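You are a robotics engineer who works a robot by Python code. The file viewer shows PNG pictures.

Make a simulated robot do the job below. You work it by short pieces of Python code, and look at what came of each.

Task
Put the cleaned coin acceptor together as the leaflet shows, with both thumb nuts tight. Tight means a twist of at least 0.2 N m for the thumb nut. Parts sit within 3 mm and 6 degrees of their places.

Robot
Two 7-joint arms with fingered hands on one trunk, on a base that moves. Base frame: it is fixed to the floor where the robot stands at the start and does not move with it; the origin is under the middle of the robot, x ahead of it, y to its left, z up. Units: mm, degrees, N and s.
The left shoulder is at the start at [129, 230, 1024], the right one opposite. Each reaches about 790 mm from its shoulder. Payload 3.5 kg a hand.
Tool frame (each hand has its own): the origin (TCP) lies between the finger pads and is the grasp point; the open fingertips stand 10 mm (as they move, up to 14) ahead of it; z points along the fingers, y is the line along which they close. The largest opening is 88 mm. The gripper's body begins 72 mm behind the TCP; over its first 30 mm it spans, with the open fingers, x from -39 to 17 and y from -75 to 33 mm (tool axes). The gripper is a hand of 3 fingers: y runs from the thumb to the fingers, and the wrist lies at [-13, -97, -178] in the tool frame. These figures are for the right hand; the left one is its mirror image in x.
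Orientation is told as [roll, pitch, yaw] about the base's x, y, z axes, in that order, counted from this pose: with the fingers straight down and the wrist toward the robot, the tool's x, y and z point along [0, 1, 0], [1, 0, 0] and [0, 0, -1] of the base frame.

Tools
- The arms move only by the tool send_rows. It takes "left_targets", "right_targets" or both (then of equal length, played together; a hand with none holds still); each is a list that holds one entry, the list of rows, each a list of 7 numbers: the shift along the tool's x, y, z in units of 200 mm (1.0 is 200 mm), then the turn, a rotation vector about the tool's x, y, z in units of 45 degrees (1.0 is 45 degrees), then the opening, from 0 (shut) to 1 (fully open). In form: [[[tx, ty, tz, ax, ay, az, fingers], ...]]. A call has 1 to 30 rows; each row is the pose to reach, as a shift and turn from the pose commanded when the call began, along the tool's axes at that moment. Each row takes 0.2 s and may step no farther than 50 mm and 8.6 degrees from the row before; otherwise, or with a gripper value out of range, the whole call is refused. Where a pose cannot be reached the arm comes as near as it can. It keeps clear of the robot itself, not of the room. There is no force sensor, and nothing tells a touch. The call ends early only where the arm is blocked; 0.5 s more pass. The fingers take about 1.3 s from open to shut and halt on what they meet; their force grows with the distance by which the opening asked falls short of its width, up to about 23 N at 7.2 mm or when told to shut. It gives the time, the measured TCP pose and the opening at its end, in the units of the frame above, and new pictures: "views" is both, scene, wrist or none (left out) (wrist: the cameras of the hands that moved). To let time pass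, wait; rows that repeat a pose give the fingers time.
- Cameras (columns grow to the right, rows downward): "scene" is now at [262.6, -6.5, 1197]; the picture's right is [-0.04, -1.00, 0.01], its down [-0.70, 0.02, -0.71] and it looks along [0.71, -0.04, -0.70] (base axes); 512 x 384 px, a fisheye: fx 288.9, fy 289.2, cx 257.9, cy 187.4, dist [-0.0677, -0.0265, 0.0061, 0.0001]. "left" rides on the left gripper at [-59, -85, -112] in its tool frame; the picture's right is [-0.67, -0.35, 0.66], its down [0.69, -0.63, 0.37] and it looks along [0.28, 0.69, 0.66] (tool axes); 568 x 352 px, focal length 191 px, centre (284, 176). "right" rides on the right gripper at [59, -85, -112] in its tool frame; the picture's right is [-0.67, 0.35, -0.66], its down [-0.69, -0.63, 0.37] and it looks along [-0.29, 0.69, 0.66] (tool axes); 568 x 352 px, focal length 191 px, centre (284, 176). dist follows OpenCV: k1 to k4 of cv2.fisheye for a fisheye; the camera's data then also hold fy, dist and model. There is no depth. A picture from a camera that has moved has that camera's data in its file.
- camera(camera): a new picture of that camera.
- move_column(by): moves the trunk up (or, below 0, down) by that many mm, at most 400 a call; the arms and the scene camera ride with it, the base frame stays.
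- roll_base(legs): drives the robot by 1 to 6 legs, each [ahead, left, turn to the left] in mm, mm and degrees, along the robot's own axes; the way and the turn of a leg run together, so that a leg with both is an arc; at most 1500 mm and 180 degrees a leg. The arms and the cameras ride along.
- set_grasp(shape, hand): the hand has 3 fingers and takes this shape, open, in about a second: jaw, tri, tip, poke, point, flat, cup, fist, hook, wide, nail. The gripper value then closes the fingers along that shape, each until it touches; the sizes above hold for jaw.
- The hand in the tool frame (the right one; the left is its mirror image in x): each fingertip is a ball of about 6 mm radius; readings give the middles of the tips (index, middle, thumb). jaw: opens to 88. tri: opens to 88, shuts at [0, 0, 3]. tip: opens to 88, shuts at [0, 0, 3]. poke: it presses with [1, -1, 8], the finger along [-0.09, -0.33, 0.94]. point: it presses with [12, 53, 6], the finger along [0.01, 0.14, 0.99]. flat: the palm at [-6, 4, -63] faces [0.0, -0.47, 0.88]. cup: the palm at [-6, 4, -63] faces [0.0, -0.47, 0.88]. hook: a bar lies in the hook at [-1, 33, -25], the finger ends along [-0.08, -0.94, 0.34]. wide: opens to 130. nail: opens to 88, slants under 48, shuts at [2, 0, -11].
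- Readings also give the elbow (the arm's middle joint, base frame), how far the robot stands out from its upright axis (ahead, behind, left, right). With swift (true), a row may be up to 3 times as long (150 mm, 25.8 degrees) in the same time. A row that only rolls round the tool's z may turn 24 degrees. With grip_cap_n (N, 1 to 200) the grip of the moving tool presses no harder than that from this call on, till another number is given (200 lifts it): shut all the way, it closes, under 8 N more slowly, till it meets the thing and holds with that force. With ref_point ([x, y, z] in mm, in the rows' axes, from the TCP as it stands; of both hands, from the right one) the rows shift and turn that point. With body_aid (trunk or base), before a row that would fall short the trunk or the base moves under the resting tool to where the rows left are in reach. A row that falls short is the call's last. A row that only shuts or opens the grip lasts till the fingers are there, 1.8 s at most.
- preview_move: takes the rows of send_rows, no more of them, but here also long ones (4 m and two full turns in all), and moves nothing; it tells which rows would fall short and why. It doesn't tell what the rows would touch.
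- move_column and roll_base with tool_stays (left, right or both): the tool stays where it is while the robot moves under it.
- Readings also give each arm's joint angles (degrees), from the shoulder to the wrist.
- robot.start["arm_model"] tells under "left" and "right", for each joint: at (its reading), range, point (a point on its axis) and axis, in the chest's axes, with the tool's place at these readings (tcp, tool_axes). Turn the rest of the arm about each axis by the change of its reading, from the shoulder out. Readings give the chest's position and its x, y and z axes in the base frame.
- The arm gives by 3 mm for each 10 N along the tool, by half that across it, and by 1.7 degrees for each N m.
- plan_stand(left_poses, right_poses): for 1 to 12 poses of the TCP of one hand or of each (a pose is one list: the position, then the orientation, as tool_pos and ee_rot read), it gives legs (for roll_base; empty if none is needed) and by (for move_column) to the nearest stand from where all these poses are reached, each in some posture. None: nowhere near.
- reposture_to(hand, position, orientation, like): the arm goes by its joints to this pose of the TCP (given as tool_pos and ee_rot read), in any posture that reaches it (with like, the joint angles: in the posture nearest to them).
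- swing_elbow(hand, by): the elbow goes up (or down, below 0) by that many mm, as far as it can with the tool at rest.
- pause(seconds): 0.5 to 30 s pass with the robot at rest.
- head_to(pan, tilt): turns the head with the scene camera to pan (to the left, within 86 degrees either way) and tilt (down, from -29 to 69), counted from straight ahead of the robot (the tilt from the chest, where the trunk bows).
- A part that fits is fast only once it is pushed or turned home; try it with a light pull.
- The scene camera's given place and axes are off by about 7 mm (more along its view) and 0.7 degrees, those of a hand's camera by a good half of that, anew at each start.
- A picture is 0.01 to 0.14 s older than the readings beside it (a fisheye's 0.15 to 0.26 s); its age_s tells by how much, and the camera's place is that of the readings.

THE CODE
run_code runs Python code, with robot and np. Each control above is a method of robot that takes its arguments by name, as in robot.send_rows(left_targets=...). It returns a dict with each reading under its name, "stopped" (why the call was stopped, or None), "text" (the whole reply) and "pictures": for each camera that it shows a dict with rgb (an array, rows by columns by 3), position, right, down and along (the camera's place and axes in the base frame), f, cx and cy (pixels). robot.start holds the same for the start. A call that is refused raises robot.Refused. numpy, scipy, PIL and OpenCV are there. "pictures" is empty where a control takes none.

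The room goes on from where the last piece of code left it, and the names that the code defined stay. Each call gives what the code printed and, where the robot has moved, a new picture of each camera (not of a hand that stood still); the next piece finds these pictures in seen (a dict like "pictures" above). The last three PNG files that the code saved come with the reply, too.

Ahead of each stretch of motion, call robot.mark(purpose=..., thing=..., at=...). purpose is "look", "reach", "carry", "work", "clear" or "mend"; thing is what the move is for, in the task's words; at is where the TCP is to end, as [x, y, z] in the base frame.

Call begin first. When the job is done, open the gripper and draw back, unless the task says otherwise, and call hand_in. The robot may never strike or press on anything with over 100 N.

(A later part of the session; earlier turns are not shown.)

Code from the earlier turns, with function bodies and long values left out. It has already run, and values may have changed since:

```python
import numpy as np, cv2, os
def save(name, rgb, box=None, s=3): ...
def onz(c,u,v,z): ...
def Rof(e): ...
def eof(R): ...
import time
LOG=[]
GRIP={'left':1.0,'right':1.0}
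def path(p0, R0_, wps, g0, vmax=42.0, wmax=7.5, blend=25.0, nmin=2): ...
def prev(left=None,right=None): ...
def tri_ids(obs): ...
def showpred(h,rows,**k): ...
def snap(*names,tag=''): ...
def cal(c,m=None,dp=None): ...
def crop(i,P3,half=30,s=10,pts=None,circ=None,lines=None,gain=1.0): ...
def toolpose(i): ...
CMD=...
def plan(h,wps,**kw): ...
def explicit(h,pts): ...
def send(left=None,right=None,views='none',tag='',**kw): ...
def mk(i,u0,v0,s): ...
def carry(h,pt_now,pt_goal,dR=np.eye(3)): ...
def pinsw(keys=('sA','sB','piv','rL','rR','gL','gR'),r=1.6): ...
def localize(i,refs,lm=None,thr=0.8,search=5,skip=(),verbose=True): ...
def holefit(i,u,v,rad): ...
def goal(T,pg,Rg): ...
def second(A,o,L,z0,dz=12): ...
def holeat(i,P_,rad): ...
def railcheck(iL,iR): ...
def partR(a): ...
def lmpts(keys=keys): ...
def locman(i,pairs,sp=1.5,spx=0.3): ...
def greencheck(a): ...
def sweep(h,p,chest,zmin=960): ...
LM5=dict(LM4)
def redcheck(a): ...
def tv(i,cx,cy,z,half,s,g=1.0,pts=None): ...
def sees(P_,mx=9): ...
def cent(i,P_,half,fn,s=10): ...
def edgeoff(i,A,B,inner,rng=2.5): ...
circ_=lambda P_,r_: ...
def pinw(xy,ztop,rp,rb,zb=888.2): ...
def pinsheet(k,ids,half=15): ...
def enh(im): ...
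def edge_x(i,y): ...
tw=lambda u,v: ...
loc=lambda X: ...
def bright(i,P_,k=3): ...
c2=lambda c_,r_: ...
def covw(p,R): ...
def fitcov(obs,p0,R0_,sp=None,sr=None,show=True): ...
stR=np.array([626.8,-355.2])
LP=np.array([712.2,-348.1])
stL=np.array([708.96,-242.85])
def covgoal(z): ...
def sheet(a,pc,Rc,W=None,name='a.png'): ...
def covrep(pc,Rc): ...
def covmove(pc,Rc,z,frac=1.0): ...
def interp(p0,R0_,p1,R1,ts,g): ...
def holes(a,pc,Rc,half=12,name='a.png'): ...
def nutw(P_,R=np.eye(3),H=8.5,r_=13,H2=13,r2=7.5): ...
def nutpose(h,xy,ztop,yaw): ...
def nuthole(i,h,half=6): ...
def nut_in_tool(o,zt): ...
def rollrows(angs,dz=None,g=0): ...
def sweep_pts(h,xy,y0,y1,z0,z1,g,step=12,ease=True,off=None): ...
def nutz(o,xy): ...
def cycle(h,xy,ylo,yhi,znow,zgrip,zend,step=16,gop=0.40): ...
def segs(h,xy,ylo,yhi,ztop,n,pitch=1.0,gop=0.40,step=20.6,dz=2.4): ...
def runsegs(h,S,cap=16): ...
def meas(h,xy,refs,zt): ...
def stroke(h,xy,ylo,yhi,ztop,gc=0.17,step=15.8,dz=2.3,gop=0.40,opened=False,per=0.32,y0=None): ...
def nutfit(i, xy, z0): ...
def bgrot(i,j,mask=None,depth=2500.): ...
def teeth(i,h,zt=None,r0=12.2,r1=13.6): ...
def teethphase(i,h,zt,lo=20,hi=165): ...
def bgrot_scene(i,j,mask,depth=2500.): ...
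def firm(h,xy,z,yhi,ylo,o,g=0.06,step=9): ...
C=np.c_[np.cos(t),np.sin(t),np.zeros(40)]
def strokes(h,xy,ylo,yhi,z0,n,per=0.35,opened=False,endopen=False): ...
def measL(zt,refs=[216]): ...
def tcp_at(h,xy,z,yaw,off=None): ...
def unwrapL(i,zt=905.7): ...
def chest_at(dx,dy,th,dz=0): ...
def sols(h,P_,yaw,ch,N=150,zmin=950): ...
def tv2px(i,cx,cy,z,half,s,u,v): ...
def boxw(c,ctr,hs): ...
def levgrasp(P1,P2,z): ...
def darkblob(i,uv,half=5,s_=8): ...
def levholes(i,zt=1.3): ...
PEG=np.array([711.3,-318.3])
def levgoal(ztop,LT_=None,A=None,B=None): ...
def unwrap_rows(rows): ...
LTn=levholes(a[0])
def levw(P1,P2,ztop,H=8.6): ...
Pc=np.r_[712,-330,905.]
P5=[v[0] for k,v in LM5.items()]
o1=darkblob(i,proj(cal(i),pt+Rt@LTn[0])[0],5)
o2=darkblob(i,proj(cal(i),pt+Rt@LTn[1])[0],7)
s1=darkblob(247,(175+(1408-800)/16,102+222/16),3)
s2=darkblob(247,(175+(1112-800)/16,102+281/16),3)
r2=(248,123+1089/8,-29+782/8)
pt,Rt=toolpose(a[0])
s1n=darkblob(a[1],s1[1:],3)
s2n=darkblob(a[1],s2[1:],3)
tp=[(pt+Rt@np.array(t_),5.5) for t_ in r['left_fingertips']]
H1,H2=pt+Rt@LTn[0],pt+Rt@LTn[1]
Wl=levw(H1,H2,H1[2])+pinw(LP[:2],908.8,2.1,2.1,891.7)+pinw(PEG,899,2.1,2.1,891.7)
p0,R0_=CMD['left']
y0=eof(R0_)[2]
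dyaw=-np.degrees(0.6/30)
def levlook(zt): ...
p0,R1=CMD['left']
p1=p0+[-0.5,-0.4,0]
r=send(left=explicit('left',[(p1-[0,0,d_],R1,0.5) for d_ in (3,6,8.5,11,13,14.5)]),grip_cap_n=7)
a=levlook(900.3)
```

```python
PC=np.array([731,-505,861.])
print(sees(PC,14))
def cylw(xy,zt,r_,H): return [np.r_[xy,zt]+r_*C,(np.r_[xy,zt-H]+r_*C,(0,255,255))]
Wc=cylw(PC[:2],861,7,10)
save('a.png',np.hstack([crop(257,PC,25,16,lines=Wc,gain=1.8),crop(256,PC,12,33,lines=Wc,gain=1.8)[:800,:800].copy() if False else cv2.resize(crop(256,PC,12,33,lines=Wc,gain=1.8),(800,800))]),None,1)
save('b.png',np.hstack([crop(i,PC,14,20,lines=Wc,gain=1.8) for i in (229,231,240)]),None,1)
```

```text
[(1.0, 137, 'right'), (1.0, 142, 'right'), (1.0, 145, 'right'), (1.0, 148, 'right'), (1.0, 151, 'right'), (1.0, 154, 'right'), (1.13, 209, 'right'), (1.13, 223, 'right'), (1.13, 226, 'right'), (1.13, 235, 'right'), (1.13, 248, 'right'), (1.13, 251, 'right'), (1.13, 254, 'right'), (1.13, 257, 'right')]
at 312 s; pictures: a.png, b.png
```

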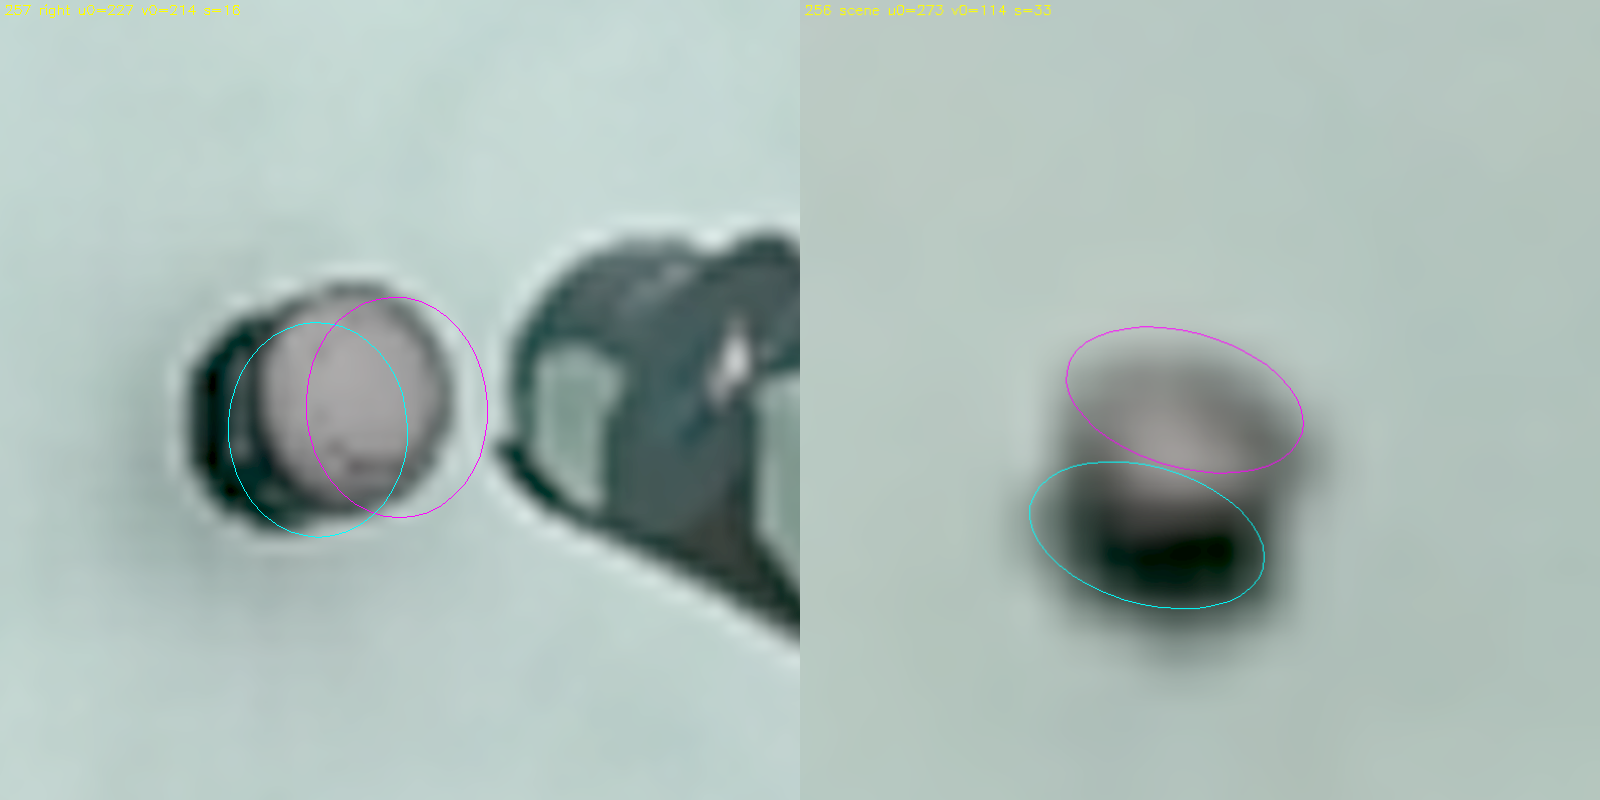

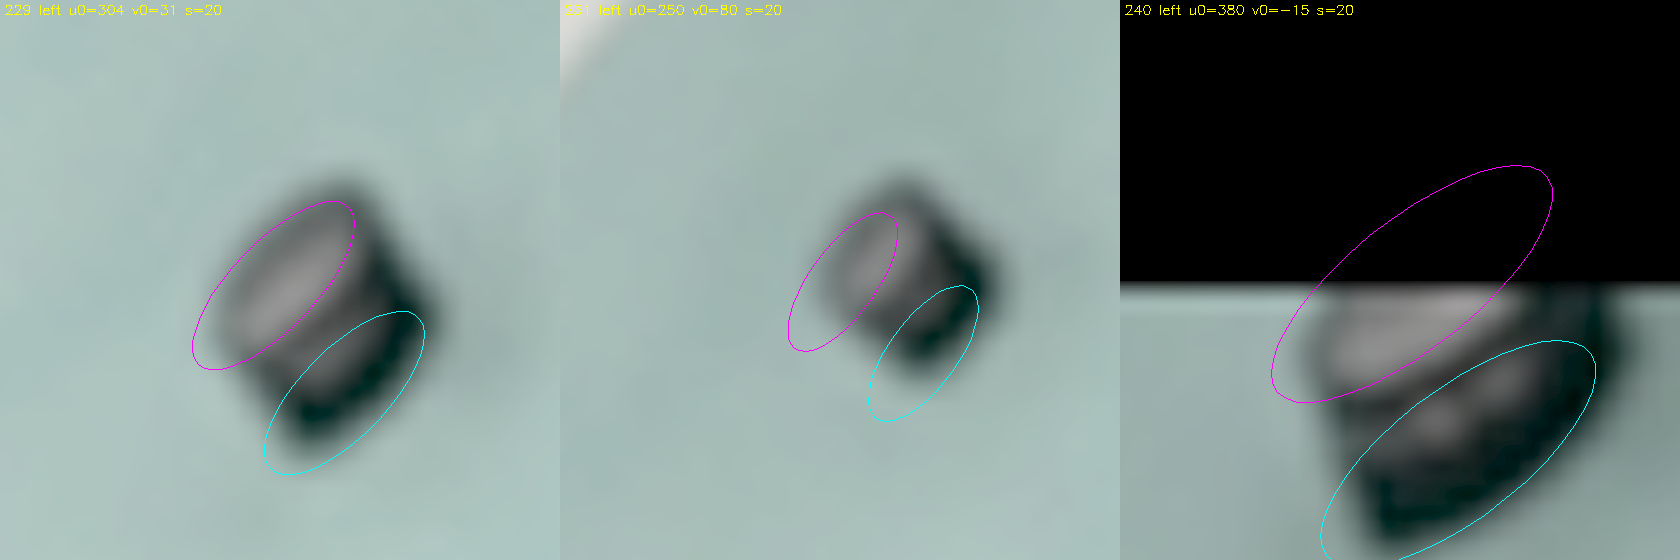

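```python
obs=[(257,227+355/16,214+397/16),(256,273+387/33.3,114+437/33.3),(229,304+295/20,31+285/20)]
Xc,e=tri_ids(obs); print(Xc,e, onz(cal(257),*obs[0][1:],860.5), onz(cal(257),227+280/16,214+425/16,851))
CAP=onz(cal(257),*obs[0][1:],860.5)[:2]
print(toolpose(257)[0]-CMD['right'][0])
CT=np.array([-1.6,0.5,0]); Rc=Rof([0,0,55]); pc=np.r_[CAP-(Rc@CT)[:2]+[0.5,1.0],860.7]
p0,R1=CMD['left']
Lr=explicit('left',[(p0-[0,0,0.6],R1,0.62),(p0-[0,0,0.6],R1,0.80)])
sv=CMD['left'],GRIP['left']; CMD['left']=(p0-[0,0,0.6],R1); GRIP['left']=0.8
Lp=path(p0-[0,0,0.6],R1,[(p0+[0,0,35],R1,0.8,18),(np.array([680,-240,975.]),Rof([0,0,-72]),0.8),(np.array([640,-130,990.]),Rof([0,0,-50]),0.8)],0.8)
CMD['left'],GRIP['left']=sv
Lr=explicit('left',[(p0-[0,0,0.6],R1,0.62),(p0-[0,0,0.6],R1,0.80)]+Lp)
pr,Rr=CMD['right']
Rp_=[(pr,Rr,0.42)]*2+path(pr,Rr,[(pc+[0,0,25],Rc,0.38,14),(pc,Rc,0.36,8)],0.42)
Rr_=explicit('right',Rp_); print(len(Lr),len(Rr_)); t_=prev(left=Lr,right=Rr_); showpred('left',Lr); showpred('right',Rr_)
```

```text
[ 728.84 -504.23  860.07] [array([ 0.5, -0.1]), array([ 0. , -0.1]), array([0.4, 0. ])] [ 728.02 -504.36  860.5 ] [ 727.96 -504.76  851.  ]
[-0.99 -0.89 -1.17]
11 10
11 rows: every row is in reach
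left fingertips at the last pose, as now bent (base frame): [[652.0, -153.0, 987.0], [667.0, -151.0, 987.0], [622.0, -108.0, 988.0]]
right fingertips at the last pose, as now bent (base frame): [[737.0, -480.0, 858.0], [748.0, -489.0, 858.0], [711.0, -525.0, 859.0]]
left pred q [ 103.   51.  -41.  106.  117. -104.   60.] err 0.0 elbow end [ 516.  195. 1027.] min elbow z 999
right pred q [ 71.  81. -37.  83. 133. -83. -13.] err 0.0 elbow end [ 401. -657.  989.] min elbow z 989
at 312 s; pictures: scene
```

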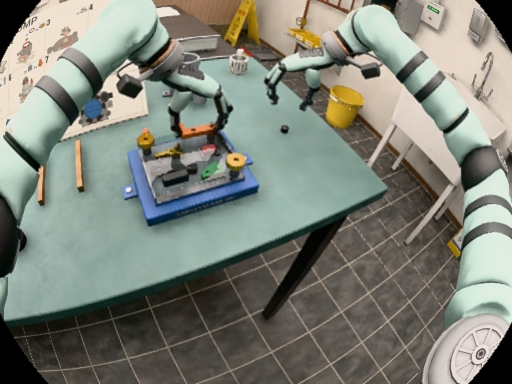

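```python
pc=np.r_[728.6,-504.0,861.4]-np.r_[(Rc@CT)[:2],0]+[0.4,0.6,0]
Rp_=[(pr,Rr,0.42)]*2+path(pr,Rr,[(pc+[0,0,25],Rc,0.38,14),(pc,Rc,0.36,8)],0.42); Rr_=explicit('right',Rp_)
robot.mark(purpose='clear',thing='orange lever',at=list(map(float,p0)))
r=send(left=Lr[:2])
Lr2=explicit('left',Lp); Rr2=explicit('right',Rp_[2:])
robot.mark(purpose='reach',thing='black cap',at=list(map(float,pc)))
r=send(left=Lr2,right=Rr2); time.sleep(0.3)
a=snap('left','scene','right'); localize(a[1],[210,166],LM5,skip=('stL','knob','long','stRtop','bossR'),verbose=False)
pt,Rt=toolpose(a[2]); print(pt)
Wl=levw(np.r_[LP[:2],0],np.r_[PEG,0],900.3)+pinw(LP[:2],908.8,2.1,2.1,900.3)
Pc=np.r_[712,-330,896.]
save('a.png',np.hstack([crop(a[0],Pc,25,16,lines=Wl),crop(a[1],Pc,25,16,lines=Wl)]),None,1)
save('b.png',crop(a[2],pt,40,11,lines=cylw((pt+Rt@CT)[:2],860.5,7.2,9.5),circ=[(pt+Rt@np.array(t_),5.5) for t_ in r['right_fingertips']],gain=1.5),None,1)
```

```text
t 314.2 stopped None chest [183.9, -165.6, 995.5]
  left cmd [ 708.7 -324.9  901.1] [  0.    0.  -93.6] read-cmd [ 1.2  0.  -0.3] [0.21 0.09 0.13] gap 72.0 elb [522.7, -34.5, 1001.0] 
    q [110.4, 6.2, -37.3, 40.0, 113.3, -98.8, -11.4] tips [[-5.3, 41.9, 2.7], [8.8, 41.0, 2.7], [-0.2, -42.8, 3.1]]
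t 317.0 stopped None chest [184.8, -165.8, 996.7]
  left cmd [ 640. -130.  990.] [  0.   0. -50.] read-cmd [ 0.1 -0.1 -0.5] [ 0.14 -0.01 -0.  ] gap 70.4 elb [514.8, 195.7, 1031.7] 
    q [103.5, 51.5, -41.9, 106.3, 116.7, -103.4, 59.3] tips [[-4.6, 41.4, 3.1], [8.8, 41.0, 2.7], [0.3, -41.6, 2.4]]
  right cmd [ 727.4 -502.9  861.4] [ 0.  0. 55.] read-cmd [ 1.2 -0.   0.6] [-0.11  0.2  -0.1 ] gap 32.8 elb [403.4, -654.3, 986.5] 
    q [71.9, 80.5, -36.9, 83.0, 133.1, -84.1, -12.7] tips [[5.3, 22.3, 2.4], [-10.2, 22.1, 3.5], [-0.2, -23.2, 3.4]]
snap {'left': 258, 'scene': 259, 'right': 260}
[ 728.5  -502.85  861.94]
at 317 s; pictures: scene, right, left, a.png, b.png
```

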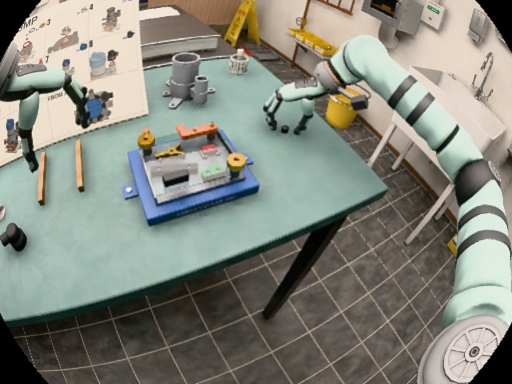

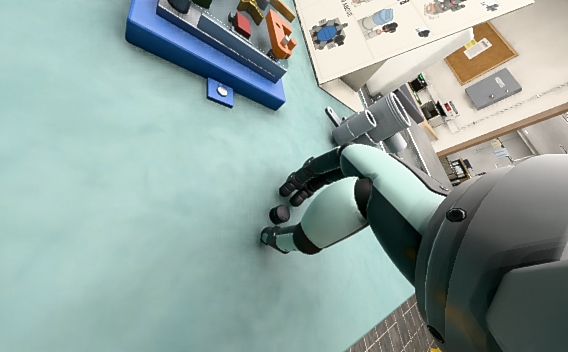

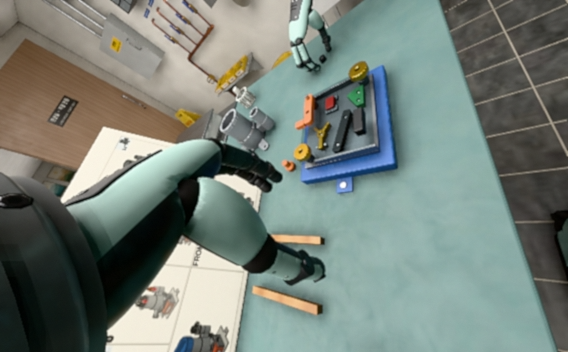

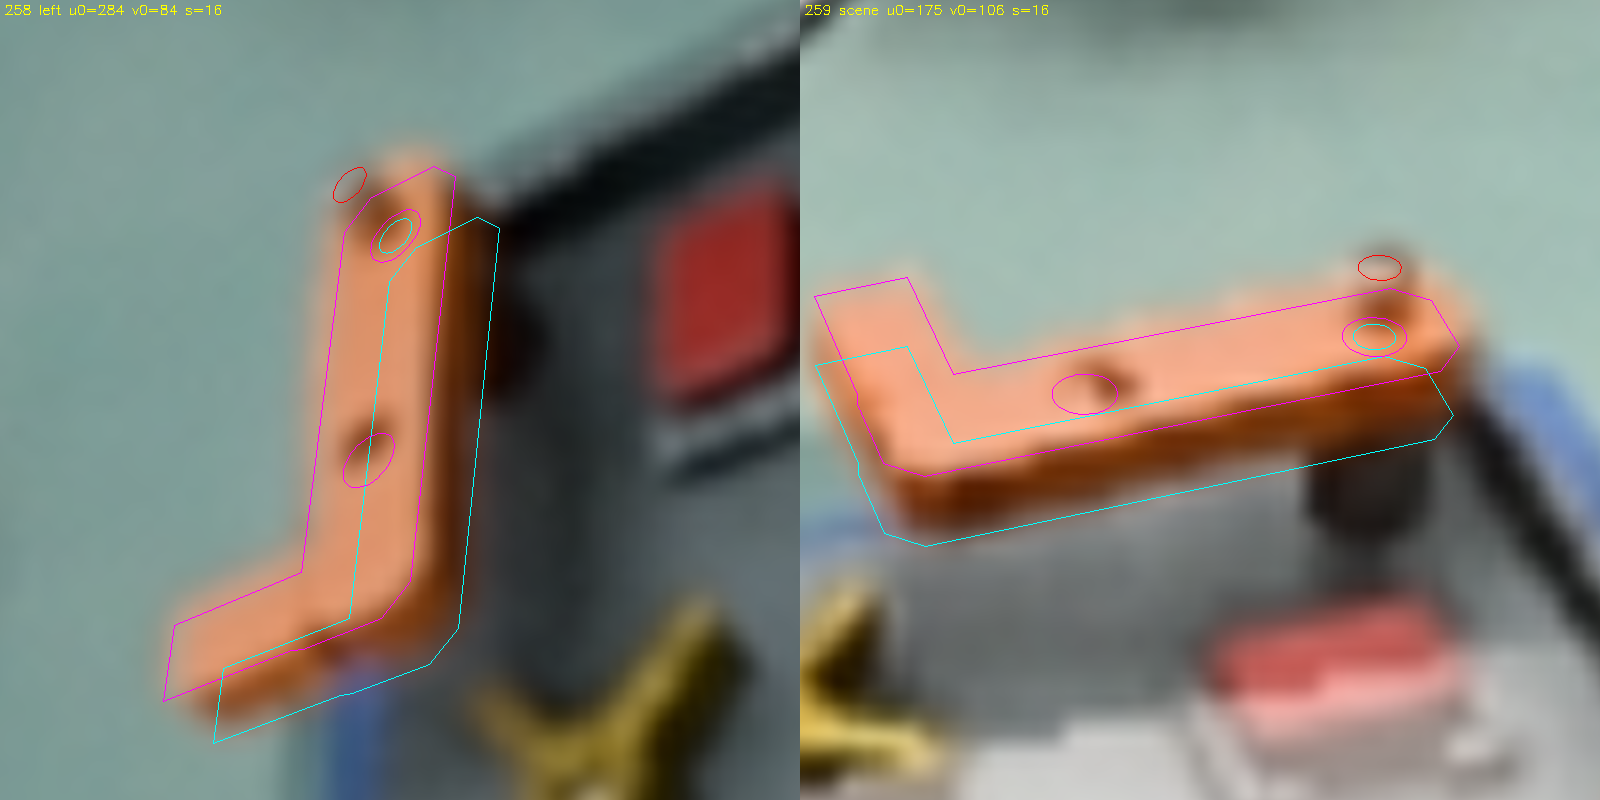

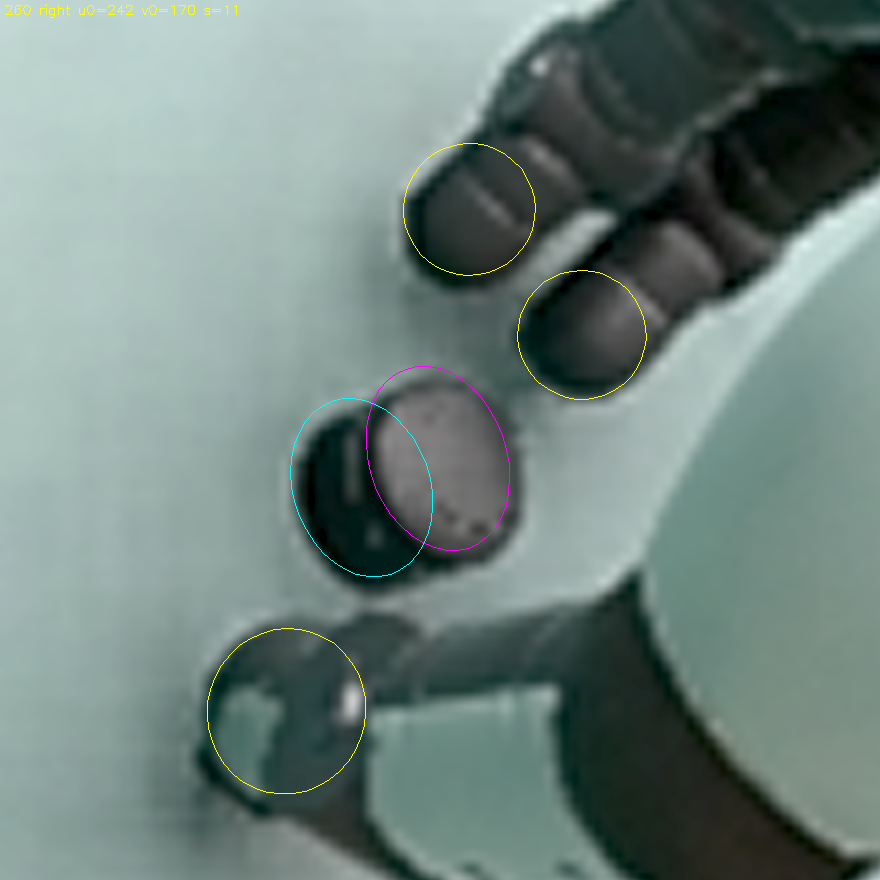

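```python
pc,Rc=CMD['right']; p1=pc+Rc@[-0.4,-0.4,0.5]
robot.mark(purpose='reach',thing='black cap',at=list(map(float,p1)))
r=send(right=explicit('right',[(p1,Rc,0.28),(p1,Rc,0.0)]),grip_cap_n=7)
a0=snap('right'); t0=r['right_fingertips']
if 4<r['right_finger_gap']<16:
    robot.mark(purpose='carry',thing='black cap',at=list(map(float,p1+[0,0,25])))
    r=send(right=explicit('right',[(p1+[0,0,4],Rc,0.0),(p1+[0,0,12],Rc,0.0),(p1+[0,0,25],Rc,0.0)])); time.sleep(0.2)
a=snap('right','scene'); pt,Rt=toolpose(a[0]); pt0,Rt0=toolpose(a0[0])
def capw(pt,Rt,q): 
    P_=pt+Rt@q; return cylw(P_[:2],P_[2],7.2,9.5)
CT=np.array([-1.8,0.3,0.6])
save('a.png',np.hstack([crop(a0[0],pt0,35,12,lines=capw(pt0,Rt0,CT),circ=[(pt0+Rt0@np.array(t_),5.5) for t_ in t0],gain=1.6),crop(a[0],pt,35,12,lines=capw(pt,Rt,CT),gain=1.6)]),None,1)
save('b.png',crop(a[1],pt,20,20,lines=capw(pt,Rt,CT),gain=1.6),None,1)
```

```text
t 319.1 stopped None chest [184.8, -165.9, 996.7]
  right cmd [ 727.5 -503.4  860.9] [ 0.  0. 55.] read-cmd [0.6 0.4 1. ] [ 0.03  0.22 -0.1 ] gap 11.2 elb [404.8, -659.6, 990.9] 
    q [71.8, 80.6, -36.9, 83.2, 133.2, -84.0, -12.7] tips [[5.0, 7.5, 3.1], [-9.0, 10.3, 2.7], [0.3, -11.8, 2.4]]
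snap {'right': 261}
t 320.2 stopped None chest [184.8, -165.8, 996.7]
  right cmd [ 727.5 -503.4  885.9] [ 0.  0. 55.] read-cmd [-0.4  0.6 -1.7] [ 0.03  0.22 -0.1 ] gap 9.0 elb [405.9, -654.2, 999.2] 
    q [75.1, 81.0, -37.0, 82.0, 135.1, -87.6, -10.4] tips [[4.9, 6.9, 3.6], [-9.0, 10.3, 2.7], [-0.1, -11.2, 1.4]]
snap {'right': 262, 'scene': 263}
at 320 s; pictures: scene, right, a.png, b.png
```

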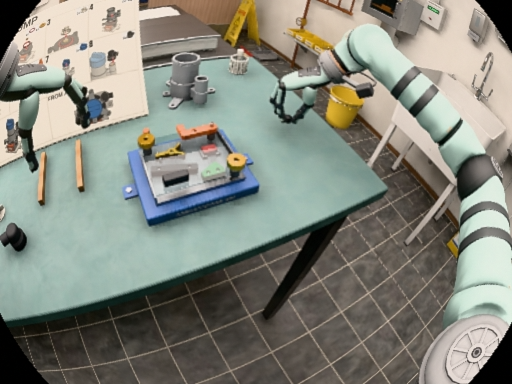

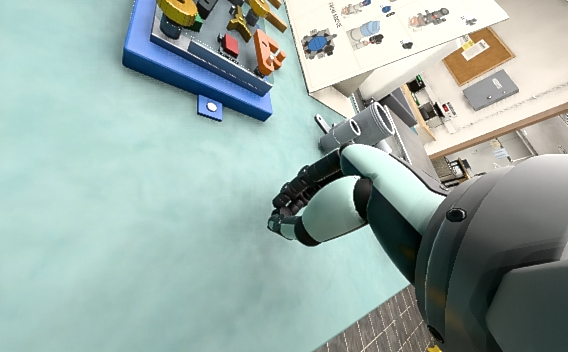

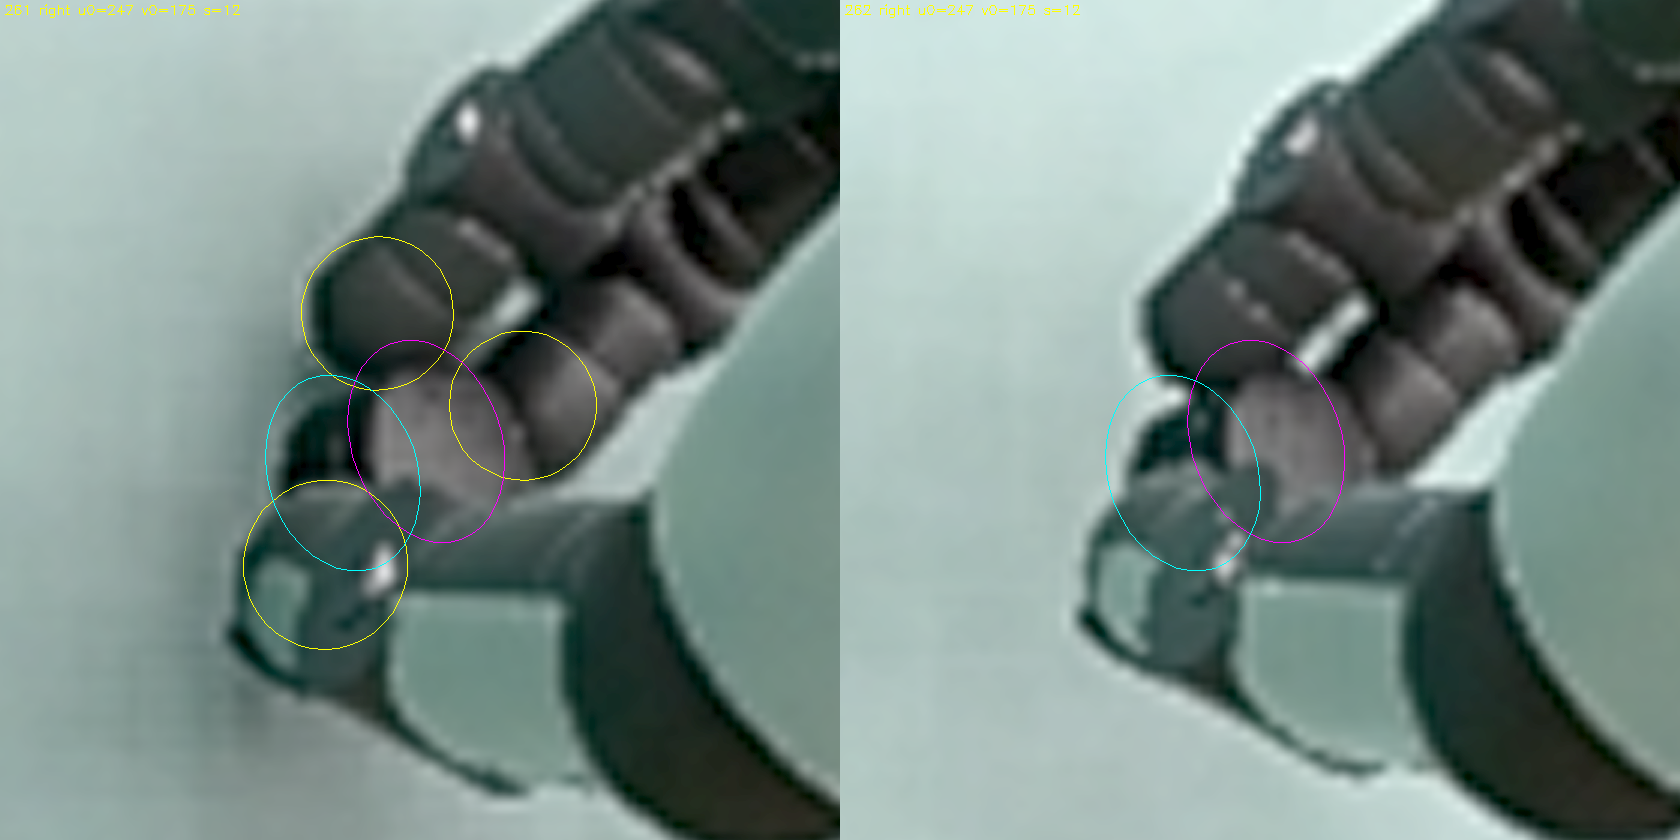

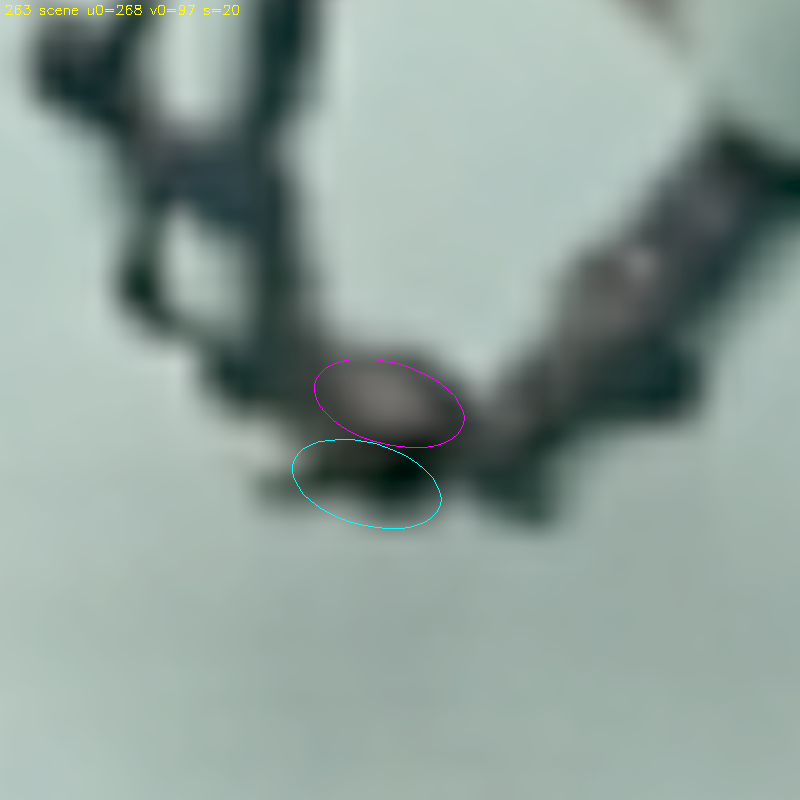

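```python
CT=np.array([-4.4,-0.6,0.4]); Rk=Rof([0,0,85]); LPc=np.array([712.2,-348.4])
ph=np.r_[LPc-(Rk@CT)[:2],921.8]+[0.3,0.3,0]
rows=plan('right',[(np.array([722,-450,928.]),Rof([0,0,66]),0.0),(ph+[0,-12,9],Rof([0,0,83]),0.0),(ph,Rk,0.0,14)])
t_=prev(right=rows); showpred('right',rows)
def caplook(ref=[137,142,145,151,154]):
    a=snap('right','scene','left'); localize(a[1],[210,166],LM5,skip=('stL','knob','long','stRtop','bossR'),verbose=False); localize(a[0],ref,LM5,thr=0.7,skip=('stL','long','stRtop','bossR'))
    pt,Rt=toolpose(a[0]); P_=pt+Rt@CT; print(pt,'cap top',P_)
    Wk=cylw(P_[:2],P_[2],7.2,9.5)+pinw(LPc,908.8,2.1,2.1,901)+levw(np.r_[LPc,0],np.r_[PEG,0],901)[:1]
    Pc=np.r_[LPc,P_[2]-8]
    save('a.png',np.hstack([crop(a[0],Pc,36,12,lines=Wk,gain=1.6),crop(a[1],Pc,18,24,lines=Wk,gain=1.6)]),None,1)
    save('b.png',crop(a[2],Pc,18,20,lines=Wk,gain=1.6),None,1); return a
if 'every row' in t_:
    robot.mark(purpose='carry',thing='black cap',at=list(map(float,ph)))
    r=send(right=rows,grip_cap_n=7); time.sleep(0.2); a=caplook()
```

```text
6 rows: every row is in reach
right fingertips at the last pose, as now bent (base frame): [[703.0, -340.0, 919.0], [718.0, -338.0, 919.0], [707.0, -359.0, 920.0]]
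right pred q [  90.   64.  -42.   83.  143. -103.  -11.] err 0.0 elbow end [ 483. -586.  998.] min elbow z 998
t 322.6 stopped None chest [184.6, -164.9, 998.6]
  right cmd [ 708.2 -347.1  921.8] [ 0.  0. 85.] read-cmd [ 0.1 -2.   0.2] [ 0.21  0.08 -0.3 ] gap 7.2 elb [477.3, -586.5, 1002.5] 
    q [90.2, 64.4, -42.6, 83.0, 143.6, -101.8, -11.6] tips [[4.9, 6.9, 3.6], [-9.0, 10.3, 2.7], [-0.1, -11.2, 1.4]]
snap {'right': 264, 'scene': 265, 'left': 266}
264 right dp [-0.65  0.17 -0.65  0.02  0.   -0.02] {'tabR': 1.5, 'bFL': 0.4, 'bFR': 1.0, 'pFR': 0.1, 'pFL': 0.9, 'pivh': 0.7, 'sB': 0.4}
   tool [ 707.64 -349.83  921.93] [ 0.1  -0.19 84.76] tool-cmd [-0.53 -2.71  0.13]
[ 707.64 -349.83  921.93] cap top [ 711.97 -350.83  921.52]
at 323 s; pictures: scene, right, a.png, b.png
```

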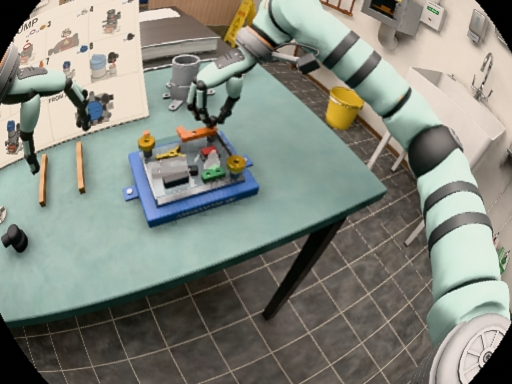

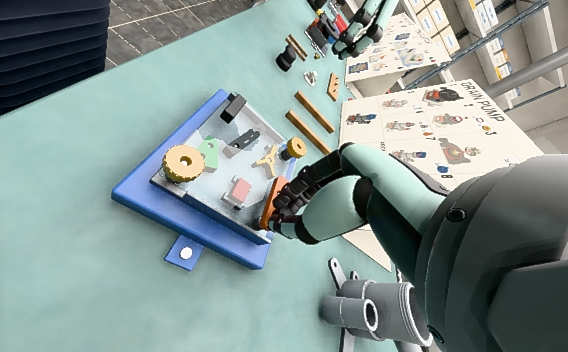

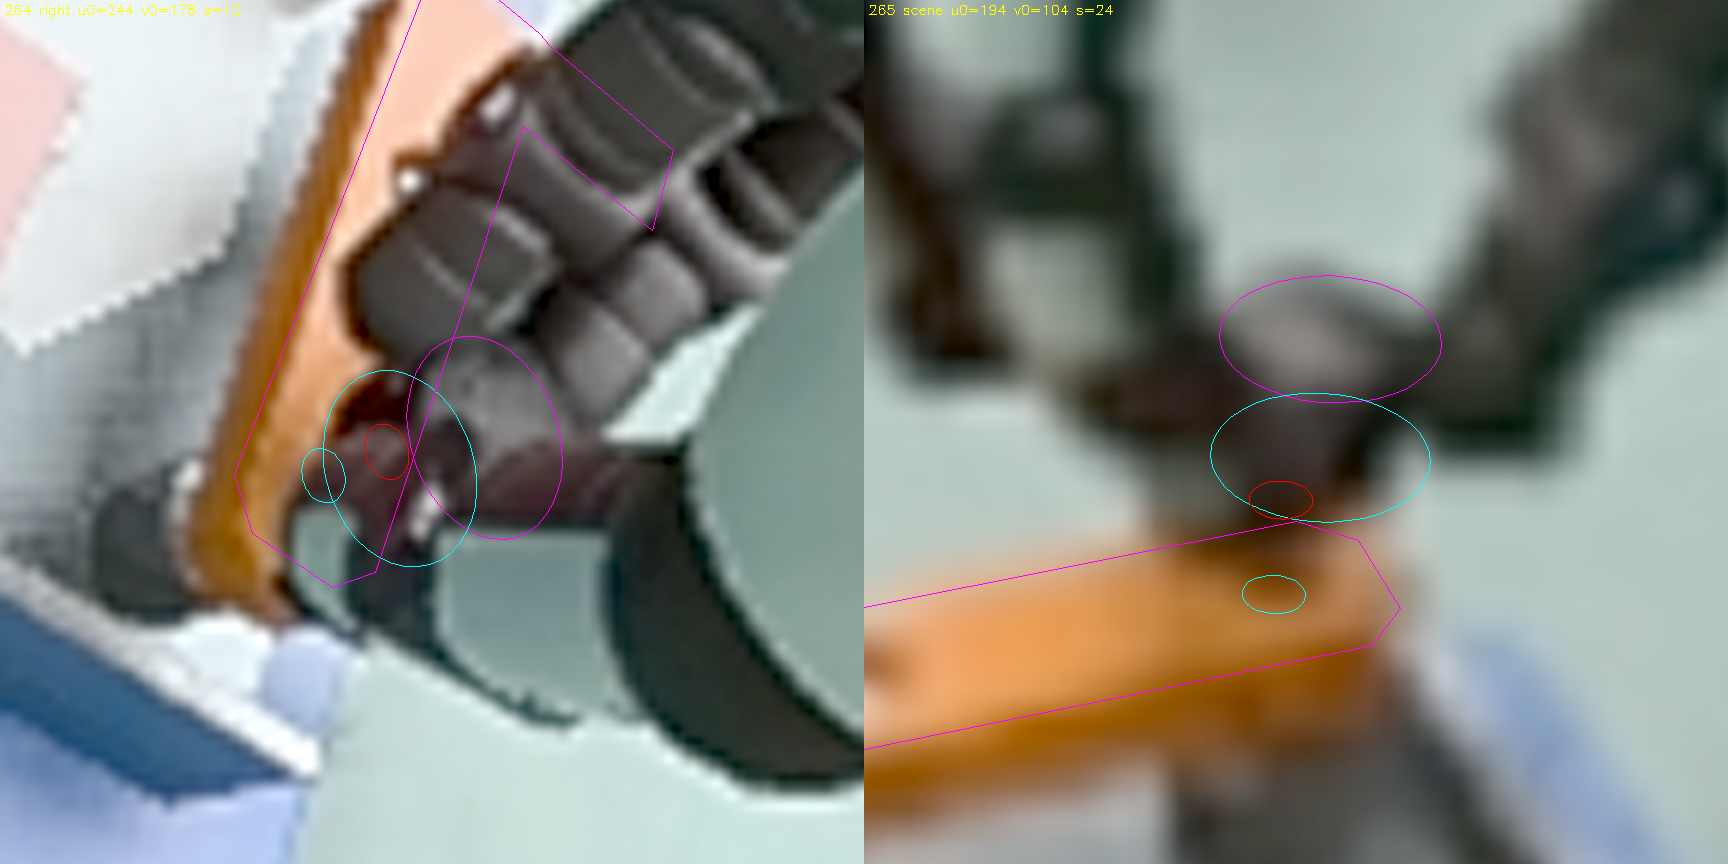

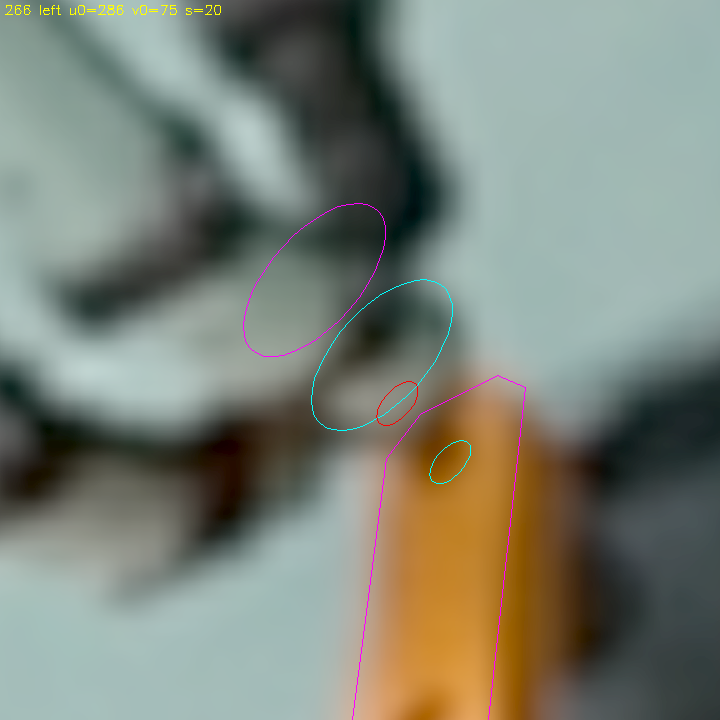

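```python
i=a[0]
Wx=pinw(LPc,908.8,2.1,2.1,901)+pinw(PEG,899,2.1,2.1,899)+[np.r_[LPc,z]+6.0*C for z in (887.5,877.5)]+nutw(np.r_[stL[:2],905.7])[:2]+nutw(np.r_[stR[:2],905.7])[:2]
save('a.png',crop(i,np.r_[675,-325,895.],80,10,pts=P5,lines=Wx),None,1)
def rc(i,u0,v0,w,s,g=1.8):
    im=cv2.warpAffine(np.ascontiguousarray(LOG[i]['rgb']),np.array([[s,0,-u0*s],[0,s,-v0*s]],float),(w*s,w*s),flags=cv2.INTER_CUBIC); return (255*(im/255.)**(1/g)).astype(np.uint8)
ims=[]
for j in (260,261,262,264):
    im=rc(j,264,197,32,14); 
    for k in range(0,32,4): im[k*14,:6]=(255,0,0); im[:6,k*14]=(255,0,0)
    ims.append(im)
save('b.png',np.hstack(ims),None,1)
```

```text
at 323 s; pictures: a.png, b.png
```

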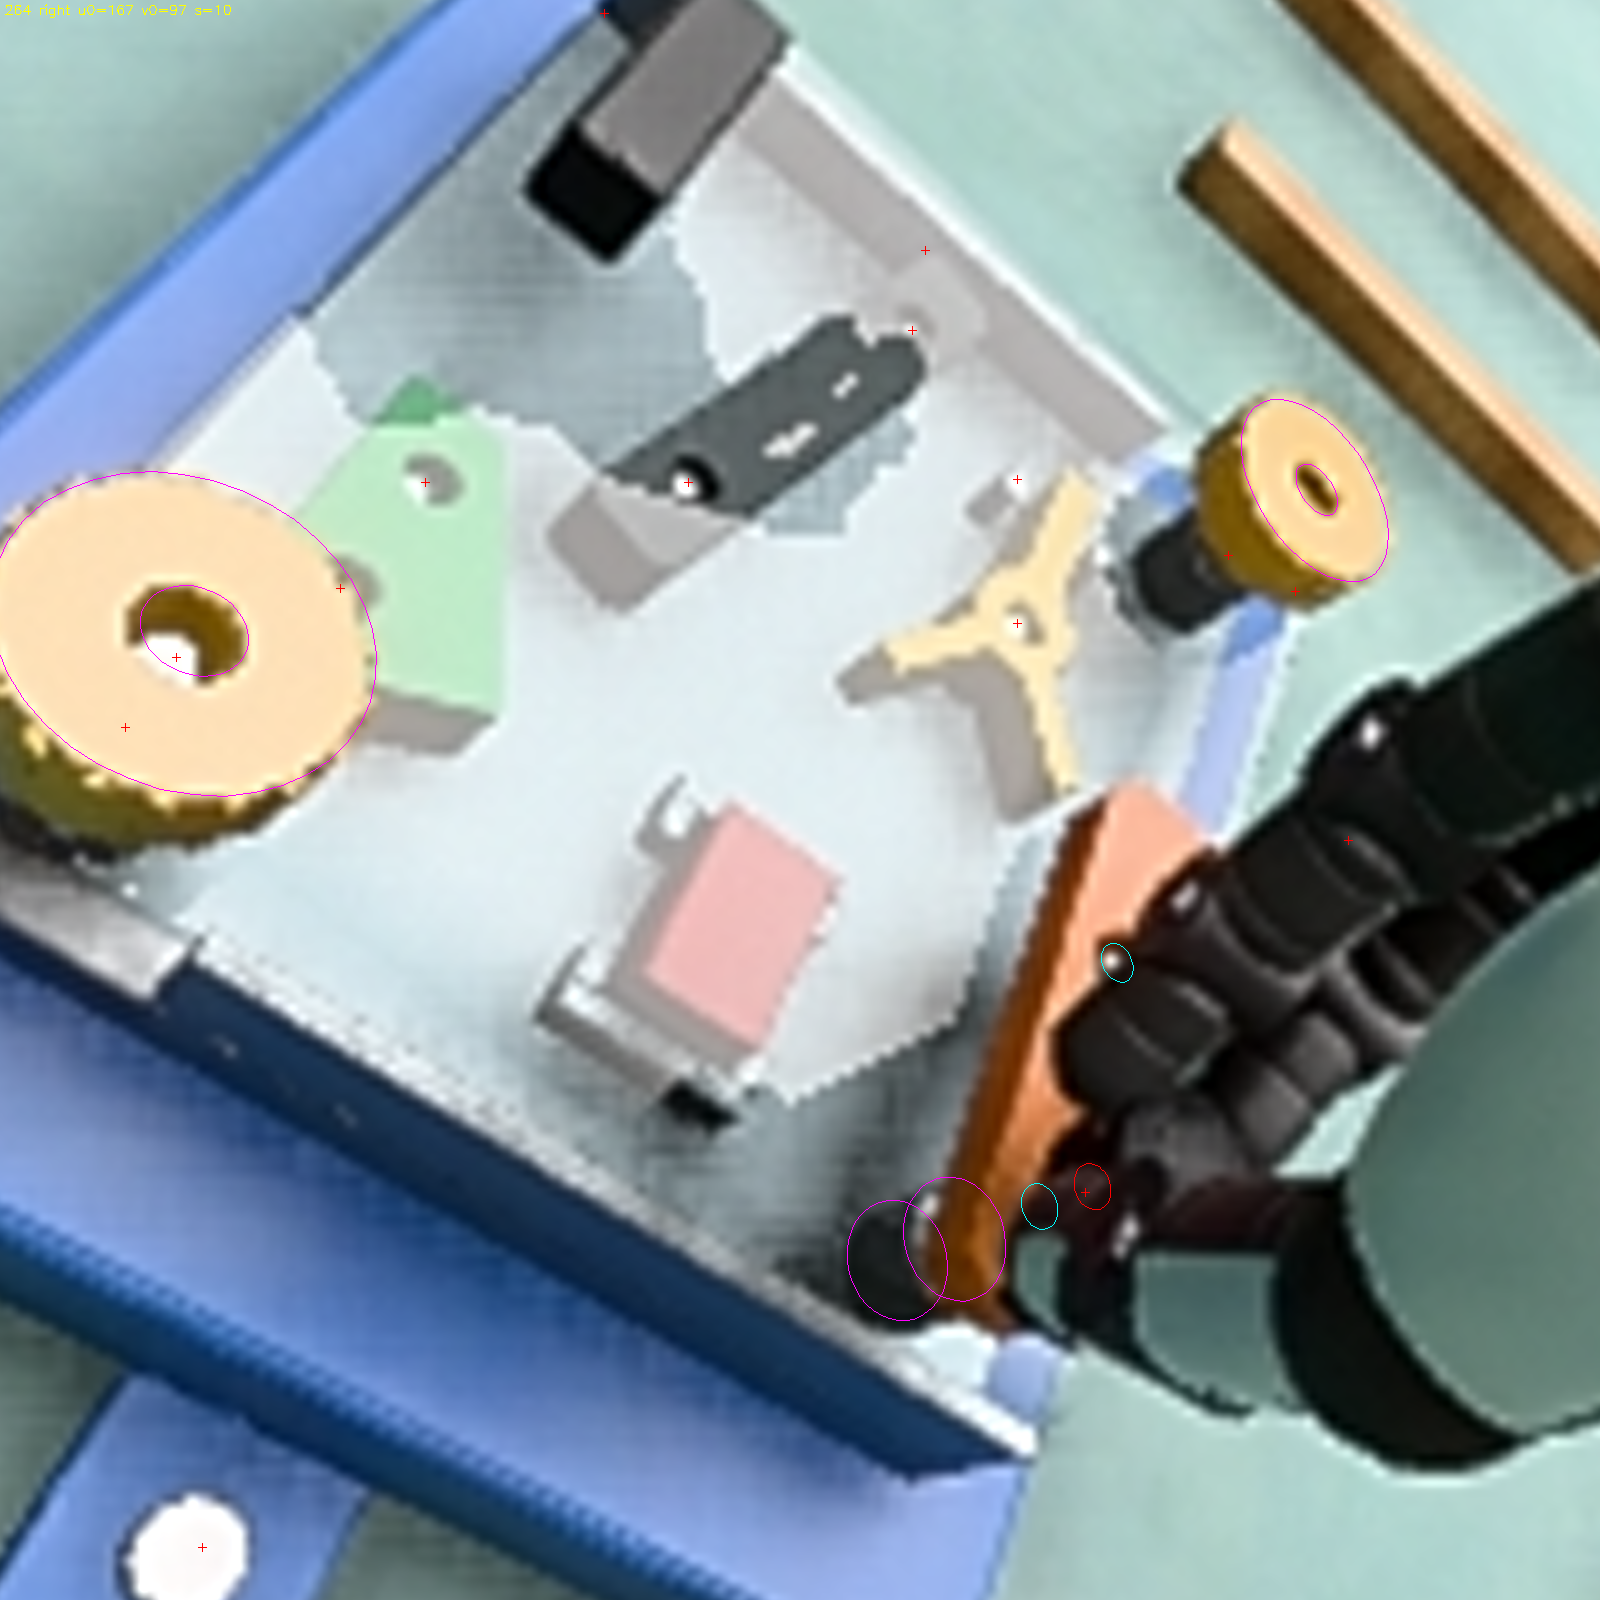

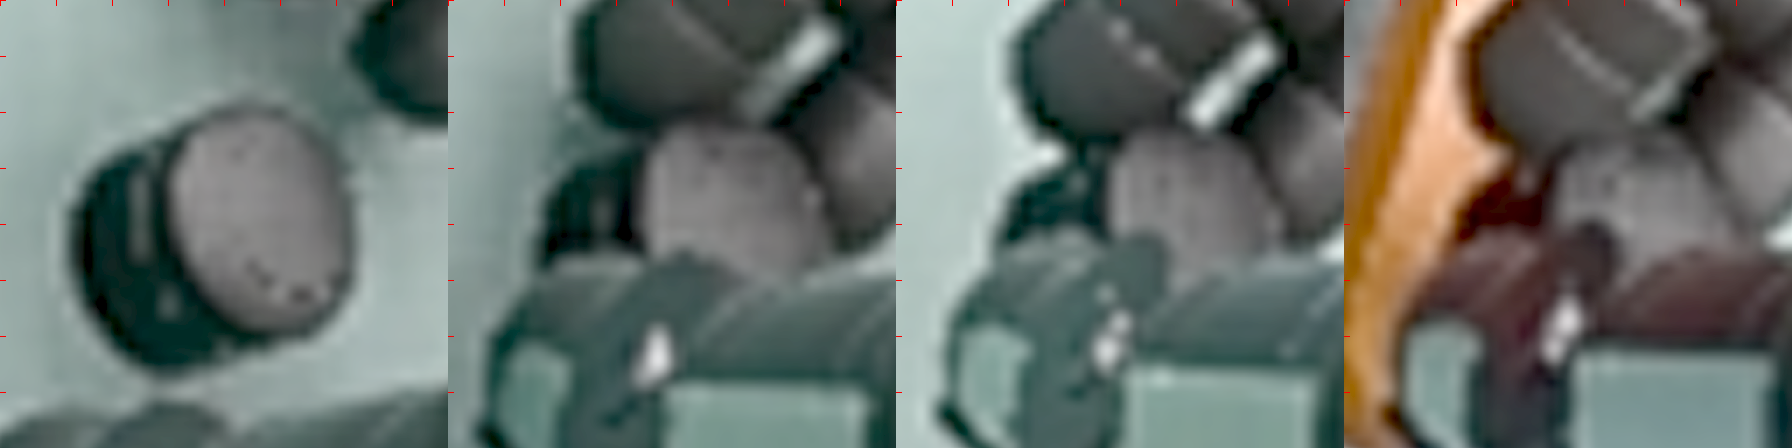

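```python
oR=(264,285.55,214.3); oS=(265,194+(1315-864)/24,104+335/24)
for z_ in (920.3,921,921.7): print(z_,onz(cal(264),*oR[1:],z_)[:2]-LPc,onz(cal(265),*oS[1:],z_)[:2]-LPc)
print(tri_ids([oR,oS]))
print(tri_ids([(260,282.7,212.7),(257,227+355/16,214+397/16)]))
Wk=cylw(LPc,921,7.2,9.3)+pinw(LPc,908.8,2.1,2.1,901)
save('a.png',np.hstack([crop(265,np.r_[LPc,912],14,30,lines=Wk,gain=2.0),crop(259,np.r_[LPc,912],14,30,lines=Wk,gain=1.2)]),None,1)
```

```text
920.3 [ 1.54 -0.9 ] [ 1.98 -2.23]
921 [ 1.09 -1.4 ] [ 1.05 -1.87]
921.7 [ 0.63 -1.91] [ 0.11 -1.5 ]
(array([ 712.98, -350.11,  921.31]), [array([-0.1,  0. ]), array([-0. , -0.1])])
(array([ 724.24, -505.92,  867.35]), [array([-0.5, -0.7]), array([0.4, 0.6])])
at 323 s; pictures: a.png
```

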